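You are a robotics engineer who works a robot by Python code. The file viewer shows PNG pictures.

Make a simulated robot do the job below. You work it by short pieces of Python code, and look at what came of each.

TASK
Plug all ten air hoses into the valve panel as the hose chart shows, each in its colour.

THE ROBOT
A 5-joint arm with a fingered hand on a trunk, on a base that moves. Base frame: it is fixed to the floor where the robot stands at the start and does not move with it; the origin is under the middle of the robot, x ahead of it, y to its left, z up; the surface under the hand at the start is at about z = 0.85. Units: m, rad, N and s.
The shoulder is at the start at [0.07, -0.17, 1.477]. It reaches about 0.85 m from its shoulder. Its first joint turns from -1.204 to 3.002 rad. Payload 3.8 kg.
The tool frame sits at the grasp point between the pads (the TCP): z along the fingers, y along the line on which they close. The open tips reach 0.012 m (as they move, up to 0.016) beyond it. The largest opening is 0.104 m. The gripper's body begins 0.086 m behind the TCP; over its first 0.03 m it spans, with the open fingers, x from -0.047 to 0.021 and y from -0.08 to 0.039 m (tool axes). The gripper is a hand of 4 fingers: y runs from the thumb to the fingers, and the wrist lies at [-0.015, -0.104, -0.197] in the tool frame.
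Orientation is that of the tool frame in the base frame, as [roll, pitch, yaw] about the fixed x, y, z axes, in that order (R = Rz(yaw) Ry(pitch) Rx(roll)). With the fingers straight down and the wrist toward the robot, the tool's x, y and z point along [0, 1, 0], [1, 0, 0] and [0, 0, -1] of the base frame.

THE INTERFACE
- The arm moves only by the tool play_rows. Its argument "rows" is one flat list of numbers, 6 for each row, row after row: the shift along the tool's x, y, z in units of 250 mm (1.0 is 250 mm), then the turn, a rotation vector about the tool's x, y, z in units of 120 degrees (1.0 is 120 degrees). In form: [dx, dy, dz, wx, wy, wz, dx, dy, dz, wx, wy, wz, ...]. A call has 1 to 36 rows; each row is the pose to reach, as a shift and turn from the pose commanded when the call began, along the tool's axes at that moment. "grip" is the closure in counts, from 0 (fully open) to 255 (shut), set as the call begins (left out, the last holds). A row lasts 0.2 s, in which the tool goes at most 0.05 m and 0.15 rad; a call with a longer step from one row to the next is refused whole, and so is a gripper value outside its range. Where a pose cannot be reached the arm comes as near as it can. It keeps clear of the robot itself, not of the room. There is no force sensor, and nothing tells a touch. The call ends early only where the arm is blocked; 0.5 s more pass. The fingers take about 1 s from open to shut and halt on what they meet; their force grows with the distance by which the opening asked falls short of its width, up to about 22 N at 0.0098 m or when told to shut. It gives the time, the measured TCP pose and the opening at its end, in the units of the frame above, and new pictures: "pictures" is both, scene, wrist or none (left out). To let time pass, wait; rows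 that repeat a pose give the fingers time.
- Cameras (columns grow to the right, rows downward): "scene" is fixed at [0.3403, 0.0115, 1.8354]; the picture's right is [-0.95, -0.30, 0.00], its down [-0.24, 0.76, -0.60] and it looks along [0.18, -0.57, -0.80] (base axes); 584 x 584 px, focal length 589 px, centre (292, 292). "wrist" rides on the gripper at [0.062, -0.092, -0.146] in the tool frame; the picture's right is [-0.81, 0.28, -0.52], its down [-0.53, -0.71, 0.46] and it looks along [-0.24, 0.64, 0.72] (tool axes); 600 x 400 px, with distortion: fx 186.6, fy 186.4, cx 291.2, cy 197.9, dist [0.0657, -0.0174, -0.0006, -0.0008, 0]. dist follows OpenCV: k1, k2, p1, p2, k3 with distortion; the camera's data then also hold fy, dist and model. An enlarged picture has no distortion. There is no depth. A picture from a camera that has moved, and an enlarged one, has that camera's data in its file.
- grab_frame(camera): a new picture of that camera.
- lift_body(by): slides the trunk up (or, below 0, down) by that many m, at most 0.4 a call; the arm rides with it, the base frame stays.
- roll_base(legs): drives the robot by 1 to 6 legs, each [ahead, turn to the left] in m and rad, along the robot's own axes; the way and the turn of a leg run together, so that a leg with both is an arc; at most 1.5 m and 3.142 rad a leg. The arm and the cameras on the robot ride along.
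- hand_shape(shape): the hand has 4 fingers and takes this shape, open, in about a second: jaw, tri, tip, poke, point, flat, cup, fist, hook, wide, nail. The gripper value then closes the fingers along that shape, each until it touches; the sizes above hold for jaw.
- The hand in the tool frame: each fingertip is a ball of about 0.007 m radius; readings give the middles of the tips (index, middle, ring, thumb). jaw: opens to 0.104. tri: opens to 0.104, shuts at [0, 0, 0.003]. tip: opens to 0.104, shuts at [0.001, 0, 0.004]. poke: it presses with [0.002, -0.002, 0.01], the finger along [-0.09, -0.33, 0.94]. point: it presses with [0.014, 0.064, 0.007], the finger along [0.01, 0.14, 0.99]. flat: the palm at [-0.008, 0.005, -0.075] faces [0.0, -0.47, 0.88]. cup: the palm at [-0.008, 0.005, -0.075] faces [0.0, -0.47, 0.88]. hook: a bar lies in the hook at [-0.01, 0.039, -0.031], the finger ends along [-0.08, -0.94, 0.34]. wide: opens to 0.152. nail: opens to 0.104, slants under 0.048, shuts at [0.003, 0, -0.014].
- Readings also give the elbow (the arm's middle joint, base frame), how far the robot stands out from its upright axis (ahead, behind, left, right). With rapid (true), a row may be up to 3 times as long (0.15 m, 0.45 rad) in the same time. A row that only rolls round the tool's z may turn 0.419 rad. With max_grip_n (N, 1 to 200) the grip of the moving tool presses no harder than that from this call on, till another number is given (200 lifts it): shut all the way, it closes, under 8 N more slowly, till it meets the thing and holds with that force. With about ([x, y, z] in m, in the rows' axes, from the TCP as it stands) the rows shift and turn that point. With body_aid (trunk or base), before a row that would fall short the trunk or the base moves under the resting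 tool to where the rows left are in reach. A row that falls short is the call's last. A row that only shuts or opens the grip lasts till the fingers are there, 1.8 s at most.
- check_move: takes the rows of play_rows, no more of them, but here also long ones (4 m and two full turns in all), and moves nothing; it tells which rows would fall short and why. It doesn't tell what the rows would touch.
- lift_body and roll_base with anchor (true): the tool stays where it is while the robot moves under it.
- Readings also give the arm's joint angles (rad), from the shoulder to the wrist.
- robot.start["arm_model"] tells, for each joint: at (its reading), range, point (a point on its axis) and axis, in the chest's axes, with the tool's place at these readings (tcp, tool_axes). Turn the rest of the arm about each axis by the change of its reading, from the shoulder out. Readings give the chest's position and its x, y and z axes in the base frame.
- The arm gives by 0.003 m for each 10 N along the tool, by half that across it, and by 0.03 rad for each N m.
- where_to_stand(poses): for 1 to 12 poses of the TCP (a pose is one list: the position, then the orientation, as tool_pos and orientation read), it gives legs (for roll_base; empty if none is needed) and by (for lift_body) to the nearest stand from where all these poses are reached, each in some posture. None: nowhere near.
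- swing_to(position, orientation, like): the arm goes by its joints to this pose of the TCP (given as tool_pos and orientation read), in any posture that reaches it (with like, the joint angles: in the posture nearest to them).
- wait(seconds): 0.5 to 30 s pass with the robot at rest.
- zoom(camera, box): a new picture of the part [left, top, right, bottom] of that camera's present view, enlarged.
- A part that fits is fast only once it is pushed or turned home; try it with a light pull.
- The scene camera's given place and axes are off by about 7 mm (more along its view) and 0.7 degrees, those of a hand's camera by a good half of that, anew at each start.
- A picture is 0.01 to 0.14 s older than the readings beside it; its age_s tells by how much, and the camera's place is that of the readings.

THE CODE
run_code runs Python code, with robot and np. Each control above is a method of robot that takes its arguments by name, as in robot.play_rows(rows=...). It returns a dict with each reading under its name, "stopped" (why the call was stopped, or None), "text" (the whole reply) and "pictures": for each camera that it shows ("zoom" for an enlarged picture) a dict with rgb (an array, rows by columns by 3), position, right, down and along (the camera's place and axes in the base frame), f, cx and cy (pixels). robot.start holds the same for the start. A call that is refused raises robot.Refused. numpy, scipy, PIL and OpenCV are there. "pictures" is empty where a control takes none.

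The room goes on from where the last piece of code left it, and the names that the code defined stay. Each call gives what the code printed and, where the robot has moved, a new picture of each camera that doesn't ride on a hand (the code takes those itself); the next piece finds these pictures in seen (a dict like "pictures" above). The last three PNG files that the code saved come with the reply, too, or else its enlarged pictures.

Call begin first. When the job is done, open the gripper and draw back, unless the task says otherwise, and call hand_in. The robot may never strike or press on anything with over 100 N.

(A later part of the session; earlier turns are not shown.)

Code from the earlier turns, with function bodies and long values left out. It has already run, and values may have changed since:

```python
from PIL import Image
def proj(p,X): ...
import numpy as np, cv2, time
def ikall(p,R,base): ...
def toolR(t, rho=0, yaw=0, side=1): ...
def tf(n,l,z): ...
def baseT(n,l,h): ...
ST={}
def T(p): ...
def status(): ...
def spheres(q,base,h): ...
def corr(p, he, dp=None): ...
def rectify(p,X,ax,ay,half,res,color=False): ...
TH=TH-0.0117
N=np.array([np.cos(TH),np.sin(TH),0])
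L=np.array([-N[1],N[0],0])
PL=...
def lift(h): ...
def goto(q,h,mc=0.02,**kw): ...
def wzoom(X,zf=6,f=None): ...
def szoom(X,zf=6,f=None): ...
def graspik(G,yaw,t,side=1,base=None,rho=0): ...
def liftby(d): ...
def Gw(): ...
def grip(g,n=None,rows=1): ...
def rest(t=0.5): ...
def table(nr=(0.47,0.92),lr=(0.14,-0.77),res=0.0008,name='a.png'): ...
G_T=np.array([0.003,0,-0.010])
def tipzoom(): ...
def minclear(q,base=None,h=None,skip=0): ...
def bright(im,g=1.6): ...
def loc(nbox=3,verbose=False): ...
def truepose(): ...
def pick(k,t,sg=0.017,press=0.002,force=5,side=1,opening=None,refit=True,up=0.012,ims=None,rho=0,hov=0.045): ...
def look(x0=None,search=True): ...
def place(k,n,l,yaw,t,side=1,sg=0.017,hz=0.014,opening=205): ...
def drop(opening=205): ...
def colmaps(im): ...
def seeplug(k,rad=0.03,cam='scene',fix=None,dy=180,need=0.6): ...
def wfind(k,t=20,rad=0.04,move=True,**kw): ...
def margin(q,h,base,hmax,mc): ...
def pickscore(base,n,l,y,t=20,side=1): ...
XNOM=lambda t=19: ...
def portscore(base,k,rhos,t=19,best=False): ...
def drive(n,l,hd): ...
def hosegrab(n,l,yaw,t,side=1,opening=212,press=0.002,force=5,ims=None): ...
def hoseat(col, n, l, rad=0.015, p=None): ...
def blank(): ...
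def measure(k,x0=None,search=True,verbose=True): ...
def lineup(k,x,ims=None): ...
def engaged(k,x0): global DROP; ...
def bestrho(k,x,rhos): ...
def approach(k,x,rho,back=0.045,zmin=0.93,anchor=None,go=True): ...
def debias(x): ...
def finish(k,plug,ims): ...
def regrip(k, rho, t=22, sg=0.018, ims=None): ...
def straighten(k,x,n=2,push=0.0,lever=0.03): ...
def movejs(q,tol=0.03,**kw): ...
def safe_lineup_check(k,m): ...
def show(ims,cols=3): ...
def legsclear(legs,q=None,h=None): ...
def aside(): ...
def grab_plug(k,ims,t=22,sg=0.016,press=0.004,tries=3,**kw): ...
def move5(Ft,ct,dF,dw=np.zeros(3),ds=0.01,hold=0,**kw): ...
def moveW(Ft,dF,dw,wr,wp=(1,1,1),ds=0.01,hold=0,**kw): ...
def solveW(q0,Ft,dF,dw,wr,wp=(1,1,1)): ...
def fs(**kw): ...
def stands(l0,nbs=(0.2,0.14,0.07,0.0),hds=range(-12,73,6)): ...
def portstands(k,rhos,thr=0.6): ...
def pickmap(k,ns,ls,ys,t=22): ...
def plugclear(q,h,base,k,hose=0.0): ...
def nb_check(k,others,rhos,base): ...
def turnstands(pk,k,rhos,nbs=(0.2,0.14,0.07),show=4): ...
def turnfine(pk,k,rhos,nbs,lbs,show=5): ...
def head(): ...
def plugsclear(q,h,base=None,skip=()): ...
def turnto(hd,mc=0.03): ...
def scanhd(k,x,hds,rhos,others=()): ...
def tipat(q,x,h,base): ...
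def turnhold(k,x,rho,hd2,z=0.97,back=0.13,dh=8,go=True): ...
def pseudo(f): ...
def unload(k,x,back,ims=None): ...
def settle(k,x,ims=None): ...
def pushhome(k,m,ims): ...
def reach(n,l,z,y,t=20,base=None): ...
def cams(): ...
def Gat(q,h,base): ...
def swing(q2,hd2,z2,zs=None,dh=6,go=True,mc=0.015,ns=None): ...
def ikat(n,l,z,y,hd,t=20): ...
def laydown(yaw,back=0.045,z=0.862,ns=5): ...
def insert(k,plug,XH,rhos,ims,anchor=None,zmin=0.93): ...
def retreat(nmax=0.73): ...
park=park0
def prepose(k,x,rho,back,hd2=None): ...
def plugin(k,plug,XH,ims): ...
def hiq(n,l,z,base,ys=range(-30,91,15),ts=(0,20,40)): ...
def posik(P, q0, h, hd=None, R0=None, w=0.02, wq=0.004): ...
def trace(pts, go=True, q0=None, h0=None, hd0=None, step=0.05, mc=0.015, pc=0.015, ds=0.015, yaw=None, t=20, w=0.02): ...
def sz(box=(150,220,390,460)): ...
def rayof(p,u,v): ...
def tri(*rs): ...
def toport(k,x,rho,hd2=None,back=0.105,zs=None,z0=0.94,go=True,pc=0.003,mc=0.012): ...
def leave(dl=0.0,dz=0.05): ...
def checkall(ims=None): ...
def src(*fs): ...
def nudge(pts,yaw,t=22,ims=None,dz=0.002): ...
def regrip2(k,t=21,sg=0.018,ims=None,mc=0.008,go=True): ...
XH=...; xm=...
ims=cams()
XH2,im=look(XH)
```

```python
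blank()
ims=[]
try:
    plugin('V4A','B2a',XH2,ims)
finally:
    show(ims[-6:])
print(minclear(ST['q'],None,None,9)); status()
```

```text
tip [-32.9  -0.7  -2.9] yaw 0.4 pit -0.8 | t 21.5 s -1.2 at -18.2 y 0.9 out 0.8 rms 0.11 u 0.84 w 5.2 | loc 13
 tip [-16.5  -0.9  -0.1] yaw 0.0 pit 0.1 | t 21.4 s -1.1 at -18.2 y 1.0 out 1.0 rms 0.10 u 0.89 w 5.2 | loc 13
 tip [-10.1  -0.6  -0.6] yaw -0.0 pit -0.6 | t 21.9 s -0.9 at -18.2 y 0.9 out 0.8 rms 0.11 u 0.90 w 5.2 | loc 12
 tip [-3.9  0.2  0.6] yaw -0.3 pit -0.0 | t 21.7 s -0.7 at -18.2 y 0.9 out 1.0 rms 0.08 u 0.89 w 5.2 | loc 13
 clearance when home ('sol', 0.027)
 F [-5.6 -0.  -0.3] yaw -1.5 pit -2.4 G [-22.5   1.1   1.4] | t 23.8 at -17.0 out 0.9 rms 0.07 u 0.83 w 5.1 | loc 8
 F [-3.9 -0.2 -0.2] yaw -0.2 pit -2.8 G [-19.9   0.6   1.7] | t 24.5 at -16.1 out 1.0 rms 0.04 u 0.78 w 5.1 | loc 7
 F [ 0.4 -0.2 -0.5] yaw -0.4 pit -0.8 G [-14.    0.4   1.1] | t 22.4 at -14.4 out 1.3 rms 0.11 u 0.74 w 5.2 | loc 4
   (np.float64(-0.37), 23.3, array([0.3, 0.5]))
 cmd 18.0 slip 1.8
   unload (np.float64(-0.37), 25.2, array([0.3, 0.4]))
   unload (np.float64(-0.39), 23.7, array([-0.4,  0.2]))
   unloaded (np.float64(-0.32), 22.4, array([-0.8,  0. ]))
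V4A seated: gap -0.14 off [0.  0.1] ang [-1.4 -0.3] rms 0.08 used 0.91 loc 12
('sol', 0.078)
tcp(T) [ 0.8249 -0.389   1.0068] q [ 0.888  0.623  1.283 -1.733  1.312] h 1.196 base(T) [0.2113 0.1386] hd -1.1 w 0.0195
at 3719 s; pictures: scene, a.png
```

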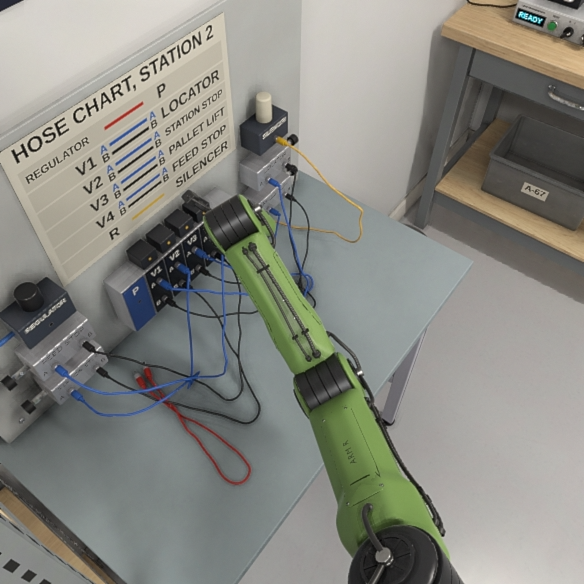

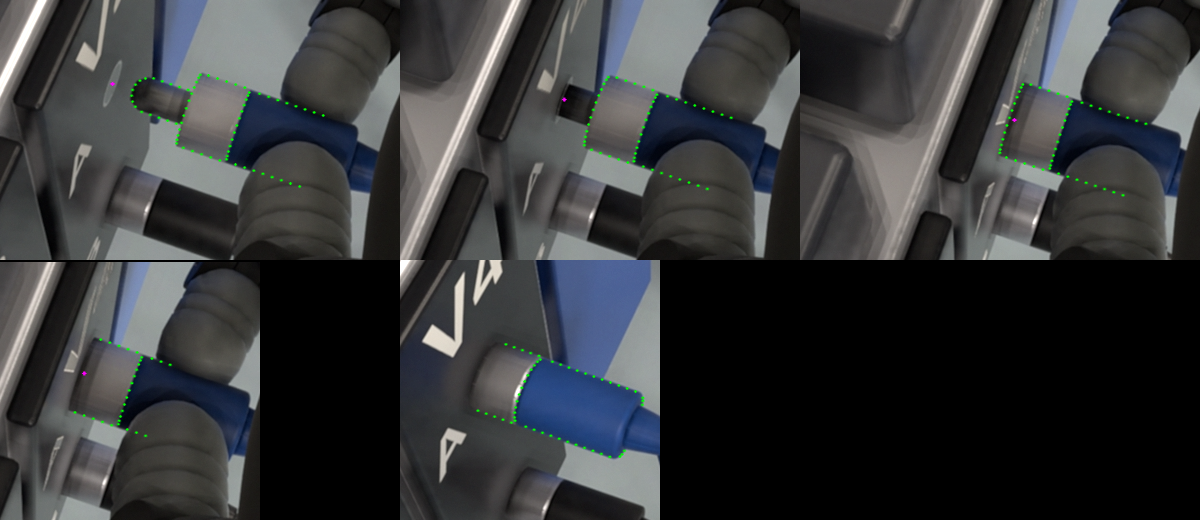

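```python
blank()
g=T(Gw()); trace([(0.73,g[1],g[2]+0.05,ST['cp'][2]+0.05,None),(0.66,-0.42,1.05,1.36,None)],mc=0.008,pc=-0.005,ds=0.02,w=0.01)
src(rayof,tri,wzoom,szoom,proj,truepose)
pw=wzoom(tf(0.77,-0.62,0.90)); print(pw.keys(),pw['f'])
pw=robot.grab_frame(camera='wrist')['pictures']['wrist']
show([pw['rgb'],sz([250,130,400,280])])
```

```text
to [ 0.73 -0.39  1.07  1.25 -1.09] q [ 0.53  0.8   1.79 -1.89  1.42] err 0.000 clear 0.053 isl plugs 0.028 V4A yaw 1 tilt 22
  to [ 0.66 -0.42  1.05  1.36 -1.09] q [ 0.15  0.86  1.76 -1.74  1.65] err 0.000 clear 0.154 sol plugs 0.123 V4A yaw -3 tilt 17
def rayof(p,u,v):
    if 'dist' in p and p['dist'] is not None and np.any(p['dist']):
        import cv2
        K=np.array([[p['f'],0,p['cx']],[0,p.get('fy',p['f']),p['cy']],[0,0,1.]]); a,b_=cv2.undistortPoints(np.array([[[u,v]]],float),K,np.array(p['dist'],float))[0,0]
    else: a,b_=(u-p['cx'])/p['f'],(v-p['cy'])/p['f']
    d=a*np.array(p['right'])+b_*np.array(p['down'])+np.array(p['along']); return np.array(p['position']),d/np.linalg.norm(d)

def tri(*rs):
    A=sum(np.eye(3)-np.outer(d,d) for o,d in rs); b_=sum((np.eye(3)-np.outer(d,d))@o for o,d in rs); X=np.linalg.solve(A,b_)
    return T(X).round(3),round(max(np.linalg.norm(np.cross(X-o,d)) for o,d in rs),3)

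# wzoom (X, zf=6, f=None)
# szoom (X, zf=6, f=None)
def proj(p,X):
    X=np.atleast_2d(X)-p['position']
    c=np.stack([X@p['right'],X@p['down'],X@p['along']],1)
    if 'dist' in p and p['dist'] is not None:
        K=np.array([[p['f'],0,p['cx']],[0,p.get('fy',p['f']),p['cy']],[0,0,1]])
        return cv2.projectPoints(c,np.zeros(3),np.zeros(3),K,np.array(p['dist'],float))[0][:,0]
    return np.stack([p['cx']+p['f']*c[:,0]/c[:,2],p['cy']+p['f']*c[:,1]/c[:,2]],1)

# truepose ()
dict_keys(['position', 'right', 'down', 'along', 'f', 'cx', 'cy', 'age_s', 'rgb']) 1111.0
at 3732 s; pictures: scene, a.png
```

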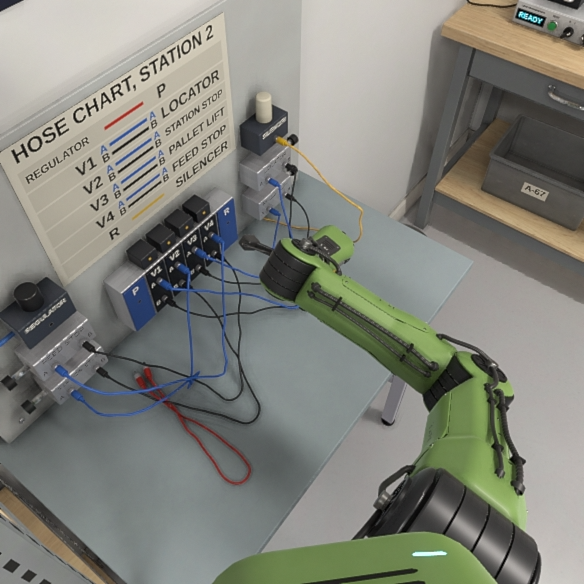

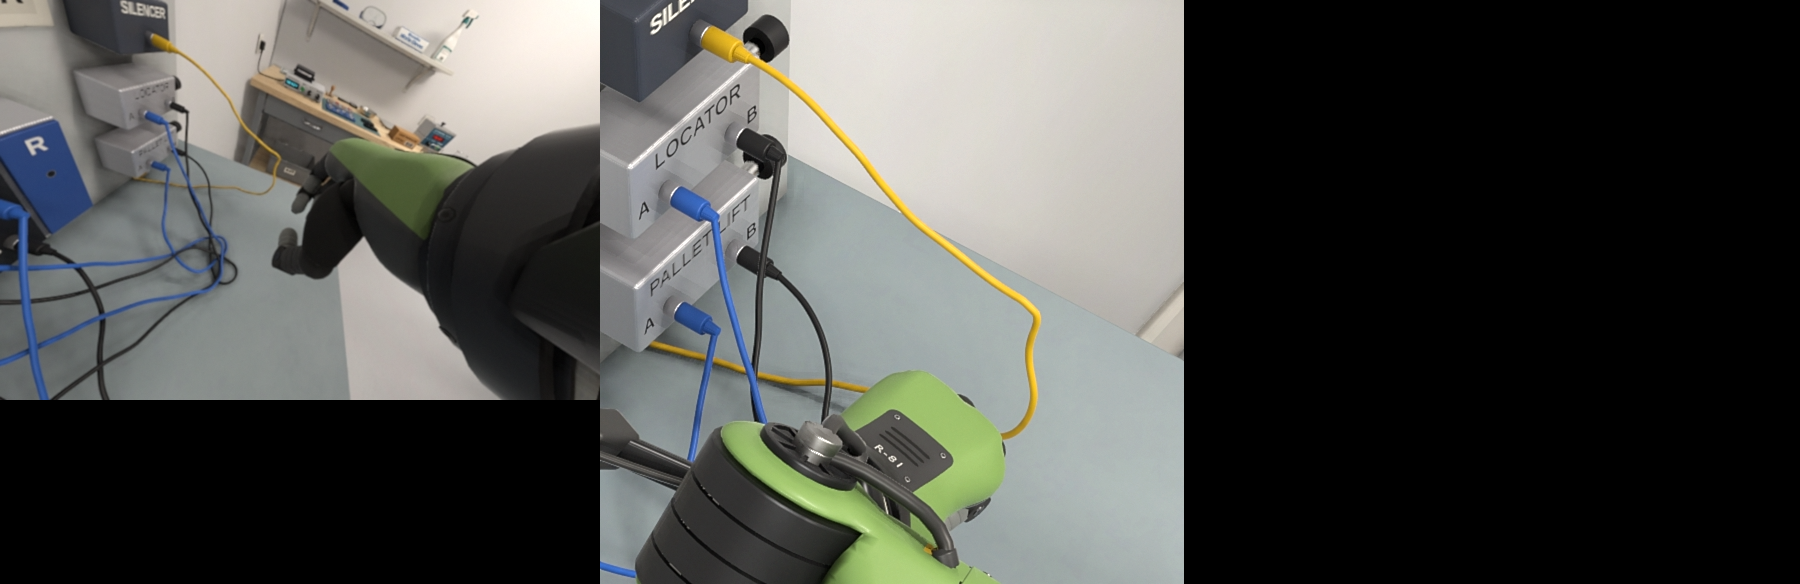

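```python
blank()
X=tf(0.765,-0.615,0.88)
fx,li=loc(); print(li['n'])
pw=corr(wzoom(X,4),np.zeros(6),fx)
park(); ps=szoom(X)
def linel(p,n,z,l0=-0.62,col='Y',half=0.05):
    res=0.0004; B=colmaps(rectify(p,tf(n,l0,z),-L,-N,(half,0.004),res,True))[0][col]
    if B.shape[0]>B.shape[1]: B=B.T
    pr=B.mean(0); c0=(len(pr)-1)/2; i=np.argmax(pr); w=np.where(np.abs(np.arange(len(pr))-i)<12,np.maximum(pr-0.3*pr[i],0),0)
    return l0-((w*np.arange(len(pr))).sum()/w.sum()-c0)*res,pr[i]
for n in (0.72,0.735,0.75,0.765,0.78,0.80):
    zs=np.arange(0.853,0.93,0.005); a=np.array([linel(pw,n,z) for z in zs]); b=np.array([linel(ps,n,z) for z in zs]); d=a[:,0]-b[:,0]
    i=np.argmin(np.abs(d)); print(n,'z %.3f l %.4f'%(zs[i],b[i,0]),(d*1000).round(1)[::2],a[i,1].round(2),b[i,1].round(2))
show([pw['rgb'],ps['rgb']])
```

```text
8
0.72 z 0.893 l -0.6125 [-11.4  -9.5  -6.9  -3.9  -0.8   2.7   6.3  10.2] 1.0 1.0
0.735 z 0.888 l -0.6170 [-12.2  -9.4  -6.   -2.5   1.2   5.1   8.8  11.6] 1.0 1.0
0.75 z 0.888 l -0.6185 [-12.6  -8.8  -4.8  -1.1   1.7   3.5   5.1   7. ] 1.0 1.0
code300:10: RuntimeWarning: invalid value encountered in scalar divide
  return l0-((w*np.arange(len(pr))).sum()/w.sum()-c0)*res,pr[i]
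0.765 z 0.928 l -0.5717 [-6.9 -3.7 -1.5  0.4  2.3  4.6  6.8  5.9] 0.0 1.0
0.78 z 0.923 l -0.5711 [-4.4 -2.5 -0.5  1.7  3.9  6.1  8.1  nan] 0.0 0.95
0.8 z 0.913 l -0.5709 [-3.6 -1.4  0.   3.6  4.8  5.8  nan  nan] 0.0 0.61
at 3737 s; pictures: scene, a.png
```

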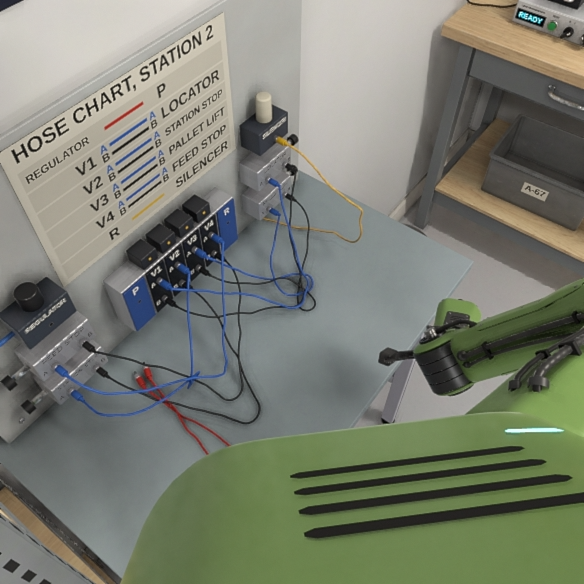

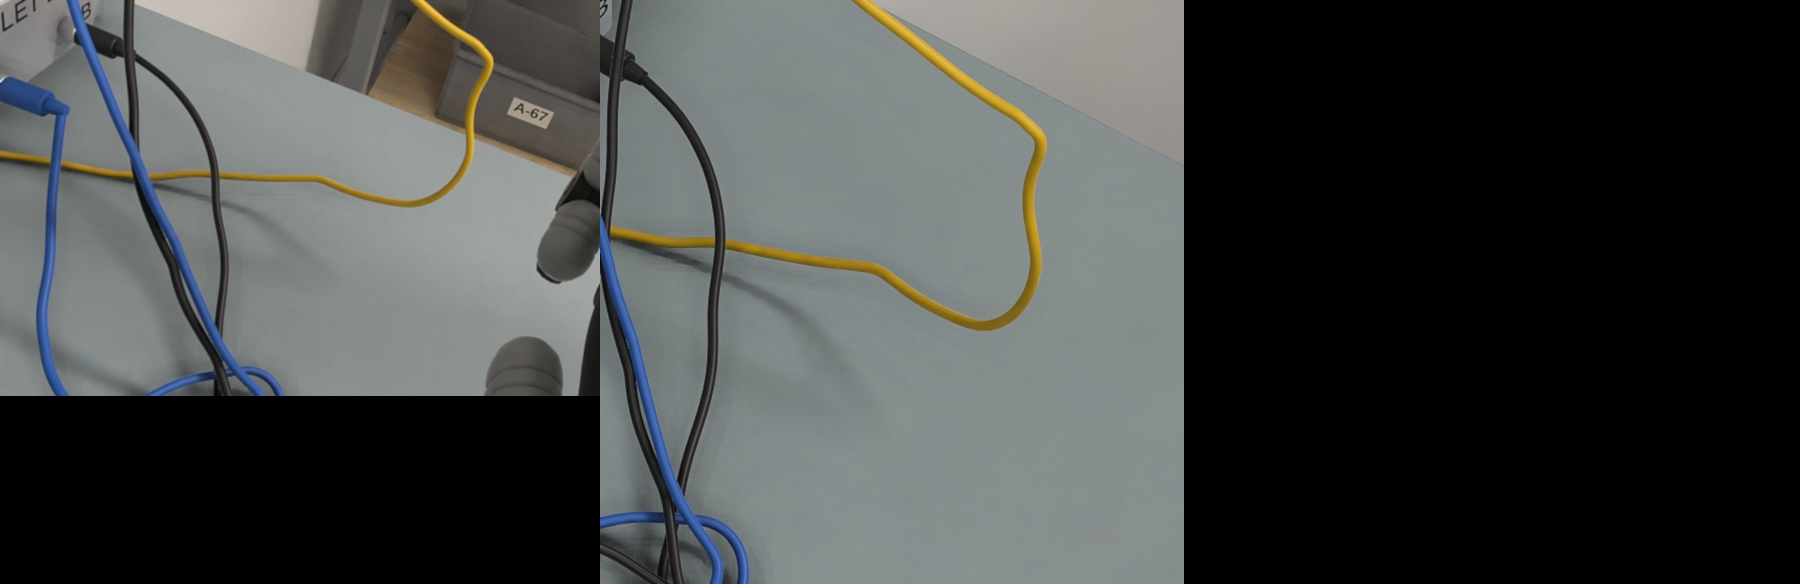

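```python
blank()
pts=[tri(rayof(pw,*a),rayof(ps,*b)) for a,b in (((320,180),(278,268)),((410,204),(385,326)),((468,155),(436,262)),((470,115),(429,200)),((491,62),(442,141)),((440,18),(333,65)))]
for p_ in pts: print(p_)
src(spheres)
```

```text
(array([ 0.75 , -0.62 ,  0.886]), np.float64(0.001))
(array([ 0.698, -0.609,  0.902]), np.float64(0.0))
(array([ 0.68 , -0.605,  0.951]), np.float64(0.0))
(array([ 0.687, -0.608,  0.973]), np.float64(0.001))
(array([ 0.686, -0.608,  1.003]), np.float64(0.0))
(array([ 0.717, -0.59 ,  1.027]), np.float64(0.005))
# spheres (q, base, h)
at 3737 s; pictures: a.png
```

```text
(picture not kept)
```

```python
blank()
poly=np.array([[0.698,-0.609,0.902],[0.683,-0.606,0.925],[0.68,-0.605,0.951],[0.687,-0.608,0.973],[0.686,-0.608,1.003],[0.717,-0.598,1.024],[0.77,-0.592,1.055],[0.845,-0.586,1.095]])
UP=np.concatenate([np.linspace(tf(*poly[i]),tf(*poly[i+1]),6) for i in range(len(poly)-1)])
def hoseclear(q,h,B):
    P,r=spheres(q,B,h); d=np.linalg.norm(P[:,None]-UP[None],axis=2)-r[:,None]-0.002; return round(float(d.min()),3)
def rollik(G,yaw,t,rho,B):
    R=toolR(np.radians(t),np.radians(rho),np.radians(yaw))
    return [(q,h) for q,h in ikall(G-R@G_T,R,B)]
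G=tf(0.765,-0.617,0.881)
print(T(toolR(np.radians(22),np.radians(-25),0)[:,2]).round(2))
out=[]
for rho in (-20,-30):
  for t in (10,22):
    res=[]
    for nb in (0.0,0.07,0.14,0.2):
        for lb in np.arange(-0.4,0.2,0.05):
            for hd in range(-6,61,6):
                B=baseT(nb,lb,np.radians(hd))
                for q,h in rollik(G,8,t,rho,B):
                    m=margin(q,h,B,1.46,0.003)
                    if m>0.5: res.append((round(float(m),2),nb,round(float(lb),2),hd,round(float(h),2),hoseclear(q,h,B),minclear(q,B,h,9)))
    res.sort(key=lambda r:-r[0]); print(rho,t,len(res)); [print('   ',r) for r in res[:8]]
```

```text
[ 0.37 -0.39 -0.84]
-20 10 95
    (1.0, 0.0, -0.4, 54, 1.28, 0.014, ('table', 0.069))
    (1.0, 0.0, -0.35, 54, 1.31, 0.014, ('table', 0.069))
    (1.0, 0.0, -0.3, 48, 1.27, 0.014, ('table', 0.069))
    (1.0, 0.0, -0.25, 42, 1.21, 0.014, ('table', 0.069))
    (1.0, 0.0, -0.2, 42, 1.23, 0.014, ('table', 0.069))
    (1.0, 0.07, -0.4, 54, 1.35, 0.014, ('table', 0.069))
    (1.0, 0.07, -0.35, 54, 1.39, 0.014, ('table', 0.069))
    (1.0, 0.07, -0.3, 48, 1.36, 0.014, ('table', 0.069))
-20 22 150
    (1.0, 0.0, -0.4, 54, 1.29, -0.001, ('table', 0.061))
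    (1.0, 0.0, -0.4, 60, 1.34, -0.001, ('table', 0.061))
    (1.0, 0.0, -0.35, 48, 1.25, -0.001, ('table', 0.061))
    (1.0, 0.0, -0.35, 54, 1.32, -0.001, ('table', 0.061))
    (1.0, 0.0, -0.3, 42, 1.21, -0.001, ('table', 0.061))
    (1.0, 0.0, -0.3, 48, 1.29, -0.001, ('table', 0.061))
    (1.0, 0.0, -0.3, 54, 1.34, -0.001, ('table', 0.061))
    (1.0, 0.0, -0.25, 42, 1.25, -0.001, ('table', 0.061))
-30 10 106
    (1.0, 0.0, -0.35, 60, 1.29, 0.021, ('table', 0.06))
    (1.0, 0.0, -0.3, 54, 1.26, 0.021, ('table', 0.06))
    (1.0, 0.0, -0.25, 48, 1.21, 0.021, ('table', 0.06))
    (1.0, 0.0, -0.2, 48, 1.23, 0.021, ('table', 0.06))
    (1.0, 0.07, -0.35, 60, 1.36, 0.021, ('table', 0.06))
    (1.0, 0.07, -0.3, 54, 1.33, 0.021, ('table', 0.06))
    (1.0, 0.07, -0.3, 60, 1.37, 0.021, ('table', 0.06))
    (1.0, 0.07, -0.25, 48, 1.3, 0.021, ('table', 0.06))
-30 22 125
    (1.0, 0.0, -0.4, 60, 1.27, 0.004, ('table', 0.053))
    (1.0, 0.0, -0.35, 54, 1.24, 0.004, ('table', 0.053))
    (1.0, 0.0, -0.35, 60, 1.3, 0.004, ('table', 0.053))
    (1.0, 0.0, -0.3, 48, 1.21, 0.004, ('table', 0.053))
    (1.0, 0.0, -0.3, 54, 1.27, 0.004, ('table', 0.053))
    (1.0, 0.0, -0.3, 60, 1.31, 0.004, ('table', 0.053))
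    (1.0, 0.0, -0.25, 48, 1.23, 0.004, ('table', 0.053))
    (1.0, 0.0, -0.25, 54, 1.28, 0.004, ('table', 0.053))
at 3737 s; pictures: a.png
```

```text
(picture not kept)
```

```python
blank()
res=[]
for nb in (0.07,0.11,0.14,0.17,0.2):
    for lb in np.arange(-0.25,0.16,0.05):
        g_=max([(round(float(margin(q,h,baseT(nb,lb,np.radians(hd)),1.44,0.003)),2),hd) for hd in range(0,61,4) for q,h in rollik(G,8,14,-25,baseT(nb,lb,np.radians(hd)))]+[(-1,0)])
        if g_[0]<0.6: continue
        p_=max((round(float(pickscore(baseT(nb,lb,np.radians(hd)),0.65,-0.37,80,22)),2),hd) for hd in range(0,70,4))
        r_=max((round(float(portscore(baseT(nb,lb,np.radians(hd)),'R',[12,15])),2),hd) for hd in range(-9,45,3))
        res.append((min(g_[0],p_[0],r_[0]),nb,round(float(lb),2),g_,p_,r_))
res.sort(key=lambda r:-r[0]); [print(r) for r in res[:14]]
```

```text
(1.0, 0.07, -0.25, (1.0, 52), (1.0, 44), (1.0, 36))
(1.0, 0.07, -0.15, (1.0, 44), (1.0, 40), (1.0, 27))
(1.0, 0.11, -0.25, (1.0, 48), (1.0, 40), (1.0, 33))
(1.0, 0.11, -0.15, (1.0, 48), (1.0, 32), (1.0, 24))
(1.0, 0.11, -0.1, (1.0, 40), (1.0, 32), (1.0, 21))
(1.0, 0.14, -0.25, (1.0, 48), (1.0, 36), (1.0, 30))
(1.0, 0.14, -0.2, (1.0, 44), (1.0, 32), (1.0, 27))
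(1.0, 0.14, -0.15, (1.0, 44), (1.0, 32), (1.0, 21))
(1.0, 0.14, -0.1, (1.0, 44), (1.0, 28), (1.0, 18))
(1.0, 0.14, -0.05, (1.0, 36), (1.0, 28), (1.0, 15))
(1.0, 0.17, -0.2, (1.0, 44), (1.0, 28), (1.0, 24))
(1.0, 0.17, -0.1, (1.0, 44), (1.0, 24), (1.0, 15))
(1.0, 0.17, -0.05, (1.0, 40), (1.0, 24), (1.0, 12))
(1.0, 0.17, -0.0, (1.0, 32), (1.0, 24), (1.0, 9))
at 3737 s; pictures: a.png
```

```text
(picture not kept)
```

```python
blank()
drive(0.14,-0.10,40)
B=ST['base']
def best(G,yaw=8,t=14,rho=-25): return max(rollik(G,yaw,t,rho,ST['base']),key=lambda s:margin(s[0],s[1],ST['base'],1.48,0.003))
path=[best(G+tf(*d)) for d in ((-0.03,0.09,0.10),(-0.01,0.05,0.06),(0,0.014,0.028),(0,0,0))]
for q,h in path: print(q.round(2),round(h,3),hoseclear(q,h,B),minclear(q,B,h,9),plugsclear(q,h))
```

```text
legs [[0.0, 0.368], [-0.39, 0.0], [0.0, -0.698], [0.314, 0.0], [0.0, 1.047]] 0.06844063883800253
tcp(T) [ 0.6796 -0.4007  1.0056] q [-1.005  1.307  1.902 -1.246  2.208] h 1.470 base(T) [ 0.1426 -0.0973] hd 40.4 w 0.0195
[-0.53  1.    1.34 -1.38  2.44] 1.45 0.024 ('sol', 0.136) (np.float64(0.0813), 'LOA')
[-0.46  1.    1.14 -1.21  2.38] 1.414 0.008 ('isl', 0.112) (np.float64(0.0663), 'V4A')
[-0.41  1.01  0.97 -1.07  2.34] 1.381 0.019 ('table', 0.091) (np.float64(0.053), 'PLB')
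[-0.4   1.01  0.91 -1.02  2.33] 1.354 0.012 ('table', 0.063) (np.float64(0.0612), 'PLB')
at 3747 s; pictures: scene, a.png
```

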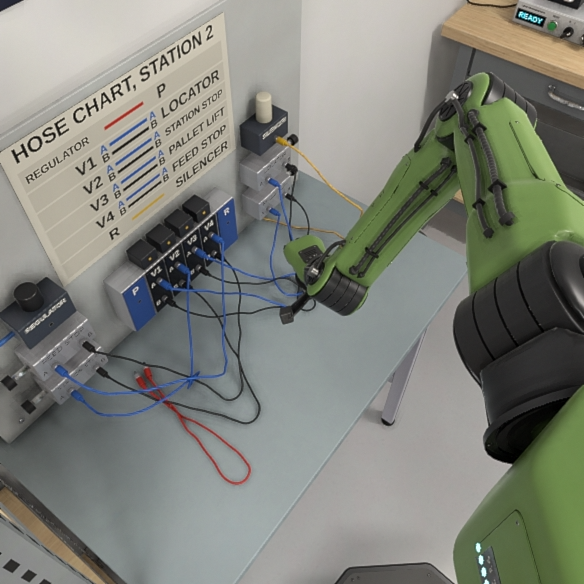

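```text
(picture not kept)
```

```python
blank()
def stepto(q,h,n=2):
    q0,h0=ST['q'].copy(),ST['cp'][2]
    for s in np.linspace(0,1,n+1)[1:]:
        hh=h0+(h-h0)*s
        if abs(hh-ST['cp'][2])>0.001: lift(hh)
        movejs(q0+(q-q0)*s,ds=0.01,da=0.06)
    rest()
ims=[]
goto(*path[0],mc=0.012,grip=195,max_grip_n=200); rest()
stepto(*path[1],2); stepto(*path[2],2)
print(T(Gw()))
fx,li=loc(); print(li['n']); pw2=corr(wzoom(G,4),np.zeros(6),fx)
im=pw2['rgb'].copy()
for P in ([0.735,-0.616,0.890],[0.75,-0.6195,0.886],[0.765,-0.617,0.881],[0.78,-0.613,0.876]):
    u,v=proj(pw2,tf(*P))[0]; cv2.circle(im,(int(u),int(v)),3,(255,0,255),-1)
show([im,cams()[1]])
```

```text
[ 0.7647 -0.6034  0.907 ]
3
at 3760 s; pictures: scene, a.png
```

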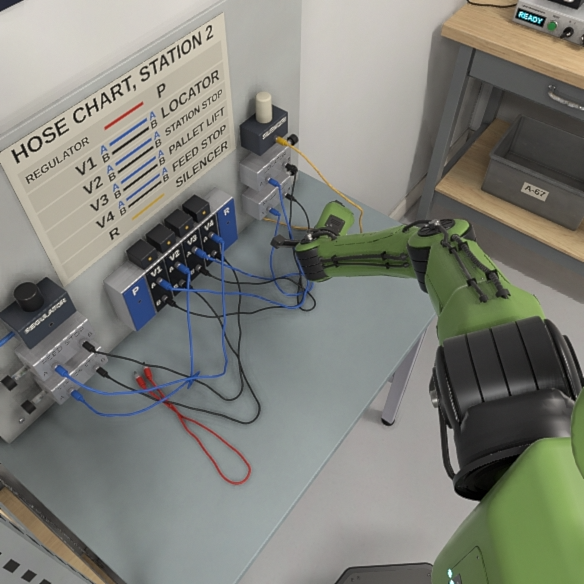

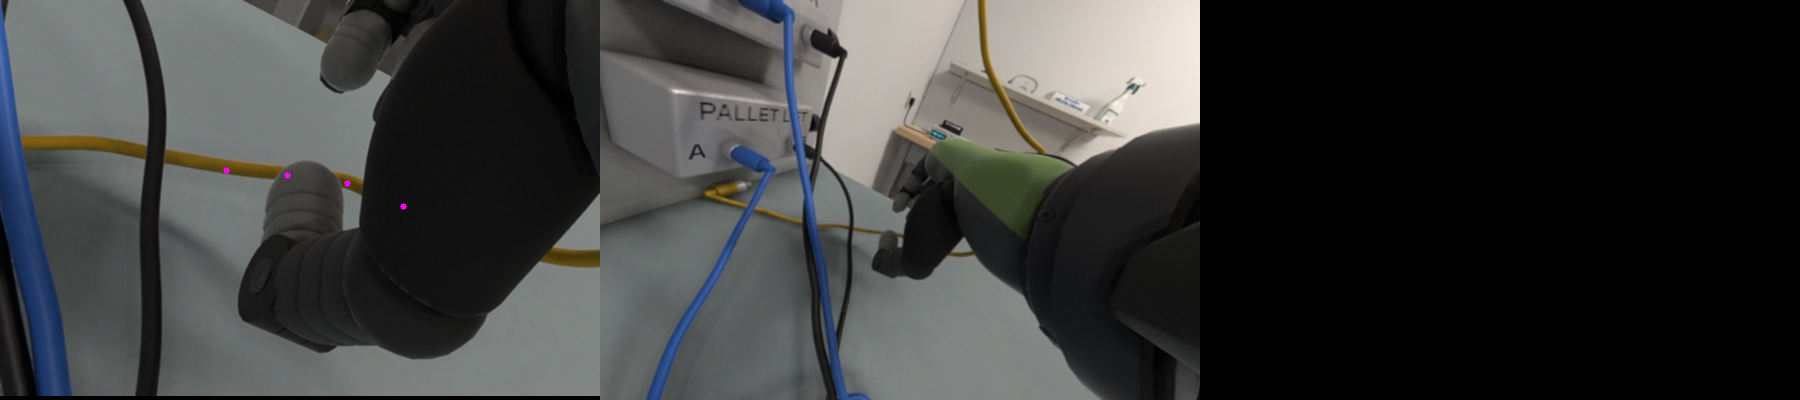

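```python
blank()
ims=[]
q,h=best(G+tf(0,-0.001,-0.001)); stepto(q,h,3)
print(T(Gw())); ims.append(bright(tipzoom()['rgb'][:300,50:450],1.3))
grip(255,5); rest(); grip(255,12); rest(); ims.append(bright(tipzoom()['rgb'][:300,50:450],1.3)); print(ST['w'])
h0=ST['cp'][2]
trace([(0.70,-0.612,0.89,h0+0.01,None)],mc=0.005,w=0.02,step=0.02)
ims+=cams()[::-1]
show(ims,2)
```

```text
[ 0.7651 -0.6181  0.879 ]
0.0001
  to [ 0.7  -0.61  0.89  1.36 40.4 ] q [-0.7   1.03  1.21 -1.2   2.58] err 0.000 clear 0.014 table plugs 0.062 PLB yaw 15 tilt 31
at 3780 s; pictures: scene, a.png
```

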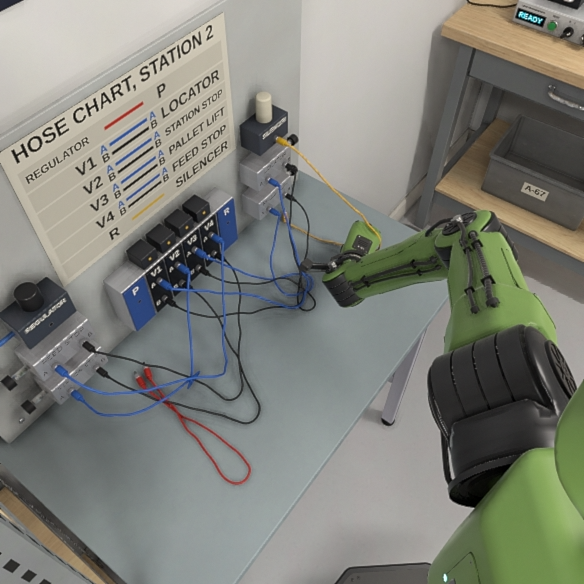

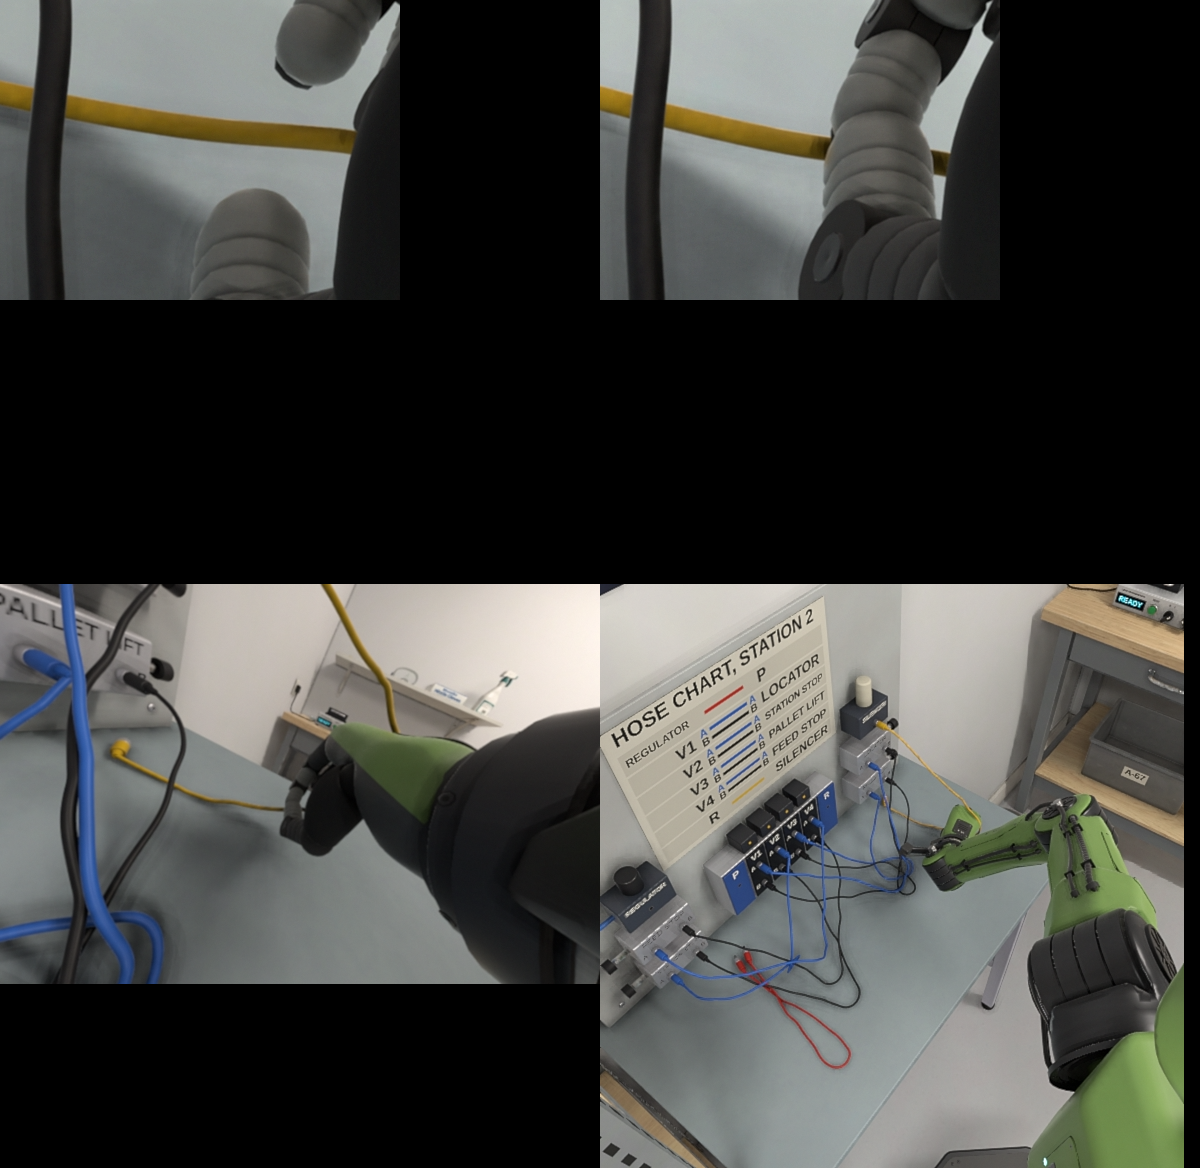

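```python
blank()
ims=[]
trace([(0.62,-0.60,0.92,1.39,34),(0.56,-0.57,0.98,1.44,28)],mc=0.005,w=0.01,step=0.025,yaw=20,t=18)
ims+=[cams()[1]]
trace([(0.57,-0.51,1.08,1.48,28),(0.645,-0.40,1.085,1.48,28)],mc=0.005,w=0.01,step=0.025,yaw=55,t=20)
robot.wait(seconds=1.0)
ims+=[cams()[1],sz([230,200,430,400])]
show(ims,3)
```

```text
to [ 0.62 -0.6   0.92  1.39 34.  ] q [-1.03  1.18  1.56 -1.16  2.88] err 0.000 clear 0.026 table plugs 0.119 PLB yaw 17 tilt 26
  to [ 0.56 -0.57  0.98  1.44 28.  ] q [-1.03  1.19  1.82 -1.37  2.83] err 0.000 clear 0.069 table plugs 0.196 PLB yaw 14 tilt 23
  to [ 0.57 -0.51  1.08  1.48 28.  ] q [-1.03  1.32  2.08 -1.7   2.48] err 0.000 clear 0.123 table plugs 0.234 SIL yaw 29 tilt 27
  to [ 0.64 -0.4   1.08  1.48 28.  ] q [-1.03  1.55  2.15 -1.36  2.67] err 0.000 clear 0.212 table plugs 0.184 V4A yaw 46 tilt 18
short by [ 0.025 -0.021 -0.003  0.001 -0.033] []
at 3848 s; pictures: scene, a.png
```

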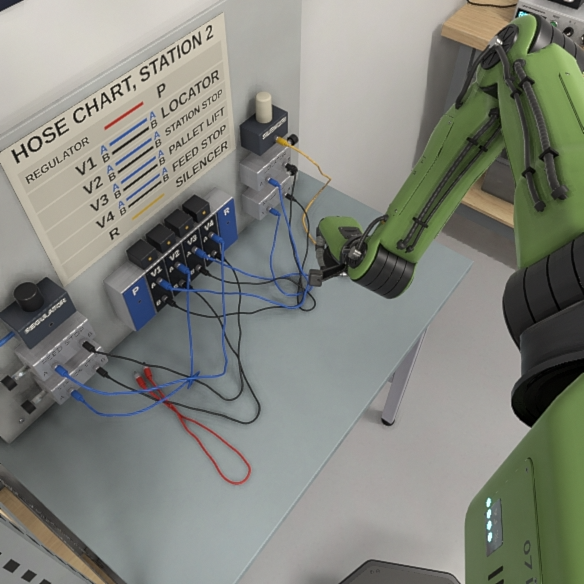

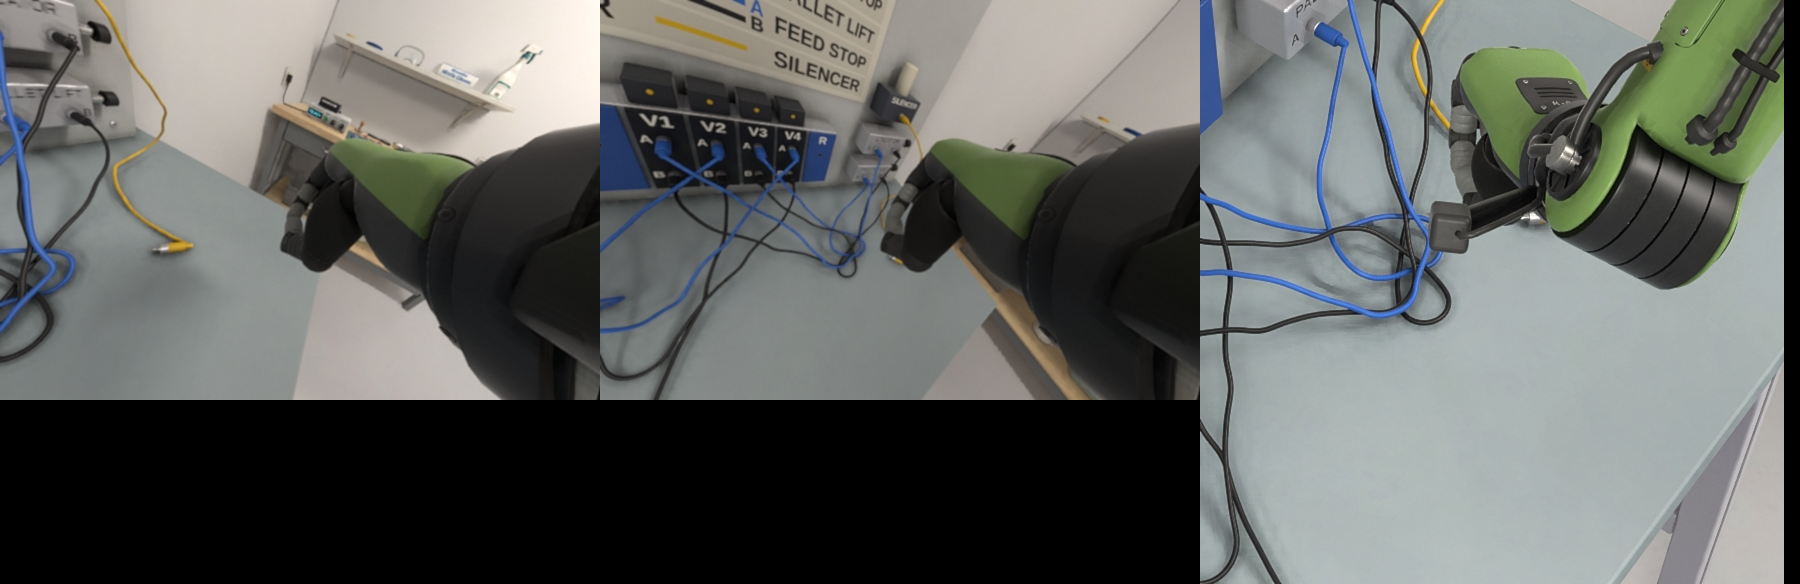

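```python
blank()
grip(205,200); park(); turnto(8)
im=table((0.47,0.95),(-0.30,-0.77),0.0005,'a.png')
Image.fromarray(sz([260,130,420,310][:2]+[440,310])).save('b.png')
```

```text
tcp(T) [ 0.4256 -0.6443  1.0156] q [-0.984  1.29   1.906 -1.264  2.187] h 1.479 base(T) [ 0.1431 -0.0967] hd 7.3 w 0.0203
at 3855 s; pictures: scene, a.png, b.png
```

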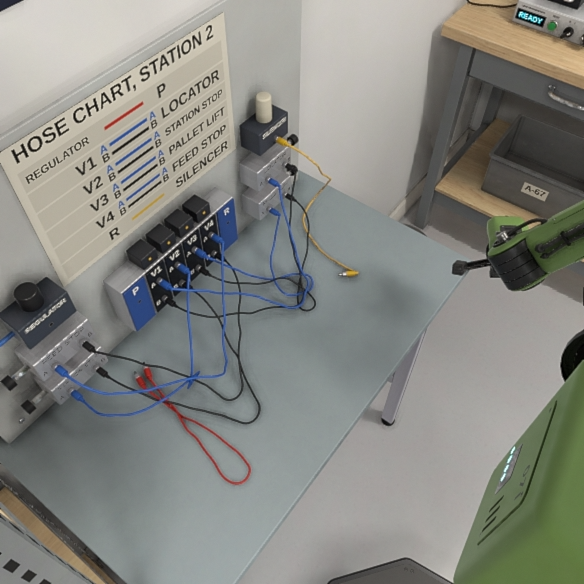

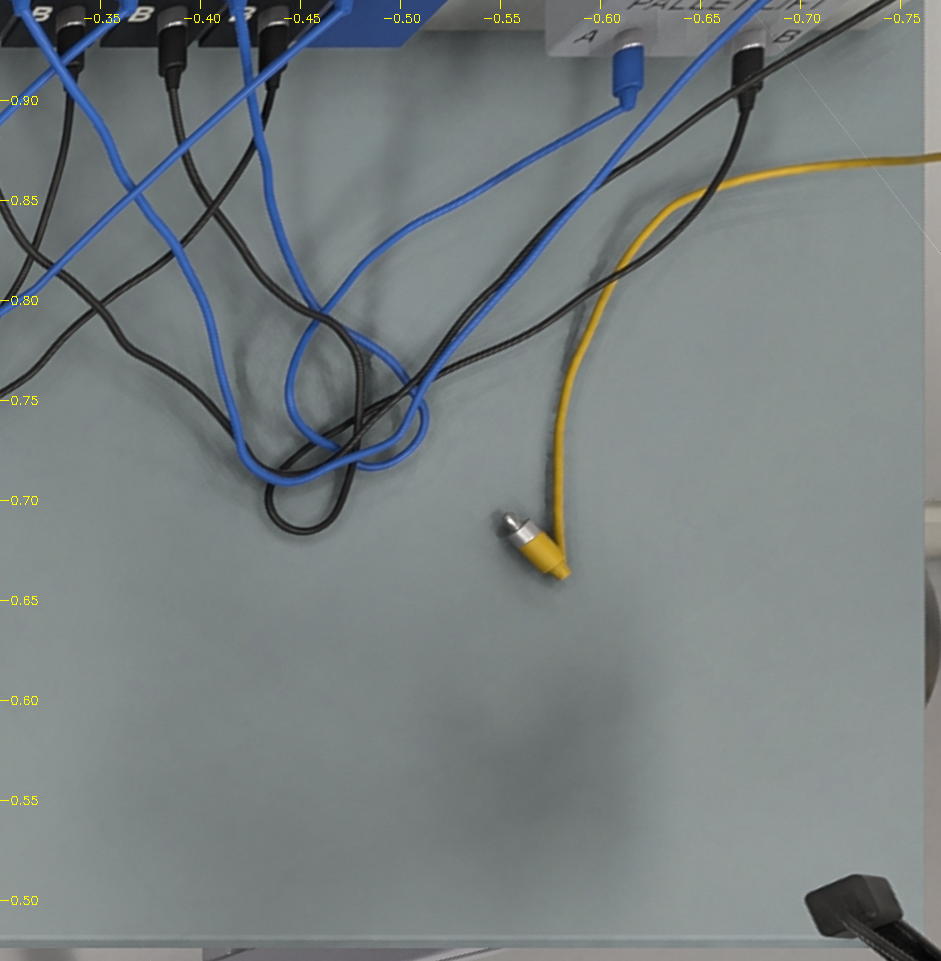

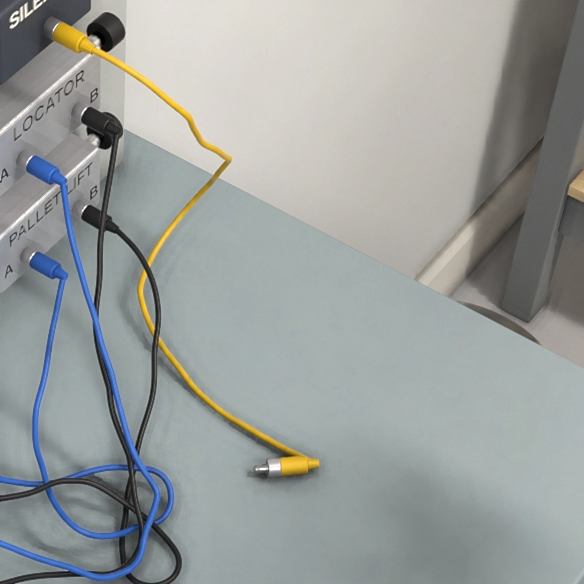

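```python
blank()
PL['Y1a']=(0.672,-0.565,41); r_=seeplug('Y1a',0.02); n,l,y=PL['Y1a']; b=ST['base']
for hd in range(0,45,4):
    B=(b[0],b[1],TH+np.radians(hd)); print(hd,round(pickscore(B,n,l,y,22),2),round(pickscore(B,0.645,-0.52,80,22),2))
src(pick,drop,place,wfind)
Image.fromarray(sz([320,245,380,305])).save('b.png')
```

```text
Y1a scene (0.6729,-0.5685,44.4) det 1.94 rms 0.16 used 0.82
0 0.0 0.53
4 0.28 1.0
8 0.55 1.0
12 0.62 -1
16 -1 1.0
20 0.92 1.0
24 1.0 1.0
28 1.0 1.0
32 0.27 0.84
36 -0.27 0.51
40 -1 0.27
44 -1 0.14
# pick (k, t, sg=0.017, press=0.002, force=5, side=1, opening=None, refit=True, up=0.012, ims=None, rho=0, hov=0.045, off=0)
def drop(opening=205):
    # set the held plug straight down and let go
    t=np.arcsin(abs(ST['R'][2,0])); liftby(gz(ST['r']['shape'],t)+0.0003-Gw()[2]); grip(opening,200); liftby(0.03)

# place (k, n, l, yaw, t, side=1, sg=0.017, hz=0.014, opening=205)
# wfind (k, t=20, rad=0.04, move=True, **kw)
at 3855 s; pictures: a.png, b.png
```

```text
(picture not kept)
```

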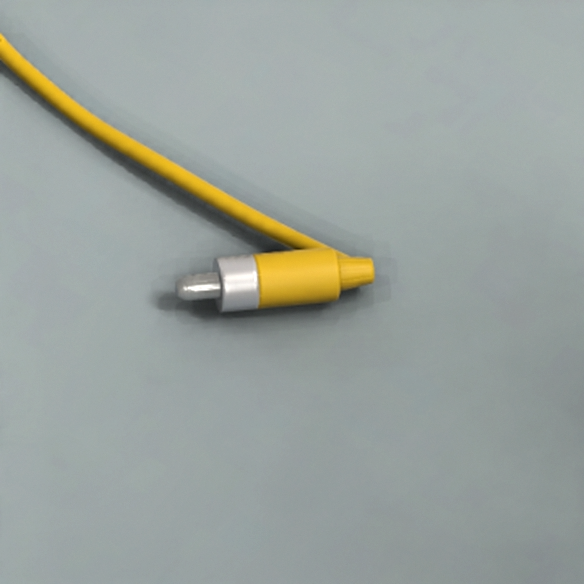

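```python
blank()
turnto(24)
ims=[]
ok=pick('Y1a',22,sg=0.007,press=0.004,up=0.008,ims=ims,opening=207); print(ok,ST['w'])
ims.append(bright(tipzoom()['rgb'][:300,50:450],1.3))
show(ims)
```

```text
tcp(T) [ 0.5681 -0.5399  1.0158] q [-0.984  1.288  1.904 -1.264  2.183] h 1.479 base(T) [ 0.1418 -0.0979] hd 23.9 w 0.0203
pick Y1a [-0.84  1.29  1.38 -0.31  2.45] 1.325 ('table', 0.007) ('table', 0.052)
  refit [-0.6  0.1] 0.7 rms 0.11 used 0.66
  err [ -0.9  -2.4 -19.6] [-0.2  0.   0.6] loc 4
  err [  0.   -0.1 -18.9] [ 0.5 -0.2  0.1] loc 4
  down [-1.7  1.7 -4.4] [[0.0033, 0.0158, -0.0137], [0.002, -0.0177, -0.015]]
  closed at 17
  width 0.0103 0.0063
True 0.0063
at 3871 s; pictures: scene, a.png
```

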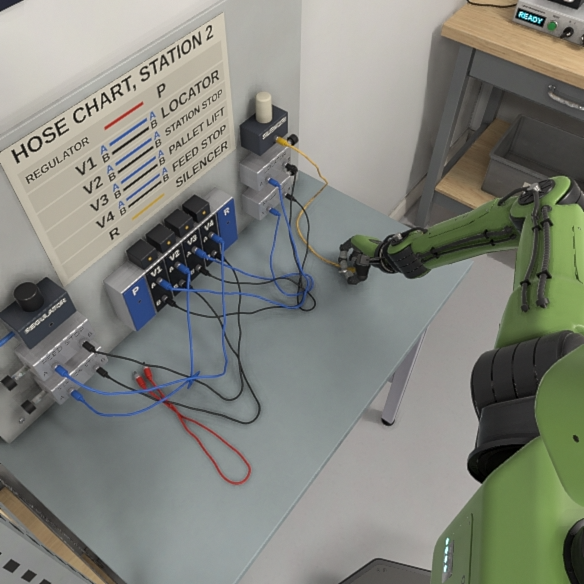

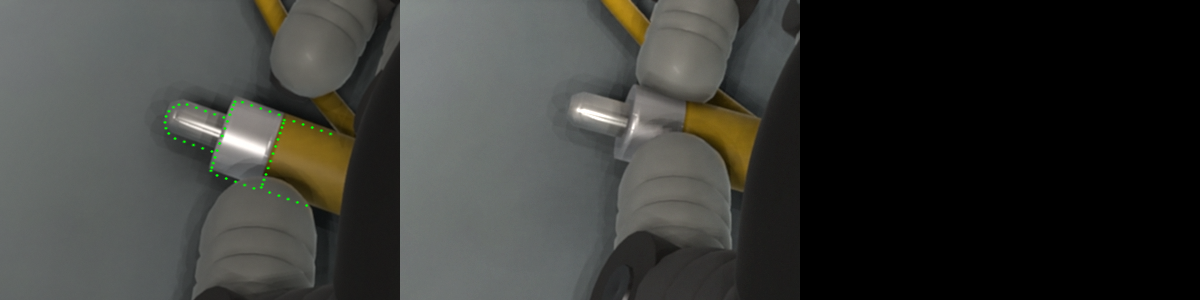

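```python
blank()
ims=[]
g=T(Gw()); h0=ST['cp'][2]; print(g,h0, pickscore(ST['base'],0.625,-0.46,78,22))
q2,h2=graspik(tf(0.625,-0.46,0.868),np.radians(78),np.radians(22),1); print(q2.round(2),h2)
trace([(g[0],g[1],0.875,h0+0.01,None)],mc=0.001,w=0.02)
q0,h0=ST['q'].copy(),ST['cp'][2]
for s in np.linspace(0,1,6)[1:]:
    a=np.array([g[0],g[1],0.875])*(1-s)+np.array([0.625,-0.46,0.870])*s
    trace([(a[0],a[1],a[2],h0+(h2-h0)*s,None)],mc=0.001,w=0.03,yaw=45+33*s,t=22)
ims.append(bright(tipzoom()['rgb'][:300,50:450],1.3))
drop(200); rest(); ims.append(cams()[1]); ims.append(sz([270,230,390,350]))
show(ims)
```

```text
[ 0.6804 -0.562   0.8629] 1.3334 1.0
[-0.79  1.11  1.43  0.02  1.83] 1.3785598079074401
  to [ 0.68 -0.56  0.88  1.34 23.89] q [-0.85  1.3   1.38 -0.31  2.45] err 0.000 clear 0.018 table plugs 0.114 PLB yaw 45 tilt 22
  to [ 0.67 -0.54  0.87  1.35 23.89] q [-0.88  1.31  1.41 -0.25  2.39] err 0.000 clear 0.018 table plugs 0.112 PLB yaw 50 tilt 20
  to [ 0.66 -0.52  0.87  1.36 23.89] q [-0.86  1.28  1.42 -0.18  2.27] err 0.000 clear 0.017 table plugs 0.120 PLA yaw 57 tilt 21
  to [ 0.65 -0.5   0.87  1.36 23.89] q [-0.84  1.24  1.42 -0.1   2.13] err 0.000 clear 0.016 table plugs 0.124 PLA yaw 64 tilt 21
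  to [ 0.64 -0.48  0.87  1.37 23.89] q [-0.82  1.19  1.43 -0.03  1.99] err 0.000 clear 0.015 table plugs 0.131 PLA yaw 71 tilt 22
  to [ 0.62 -0.46  0.87  1.38 23.89] q [-0.8   1.13  1.44  0.02  1.84] err 0.000 clear 0.015 table plugs 0.148 PLA yaw 78 tilt 22
at 3889 s; pictures: scene, a.png
```

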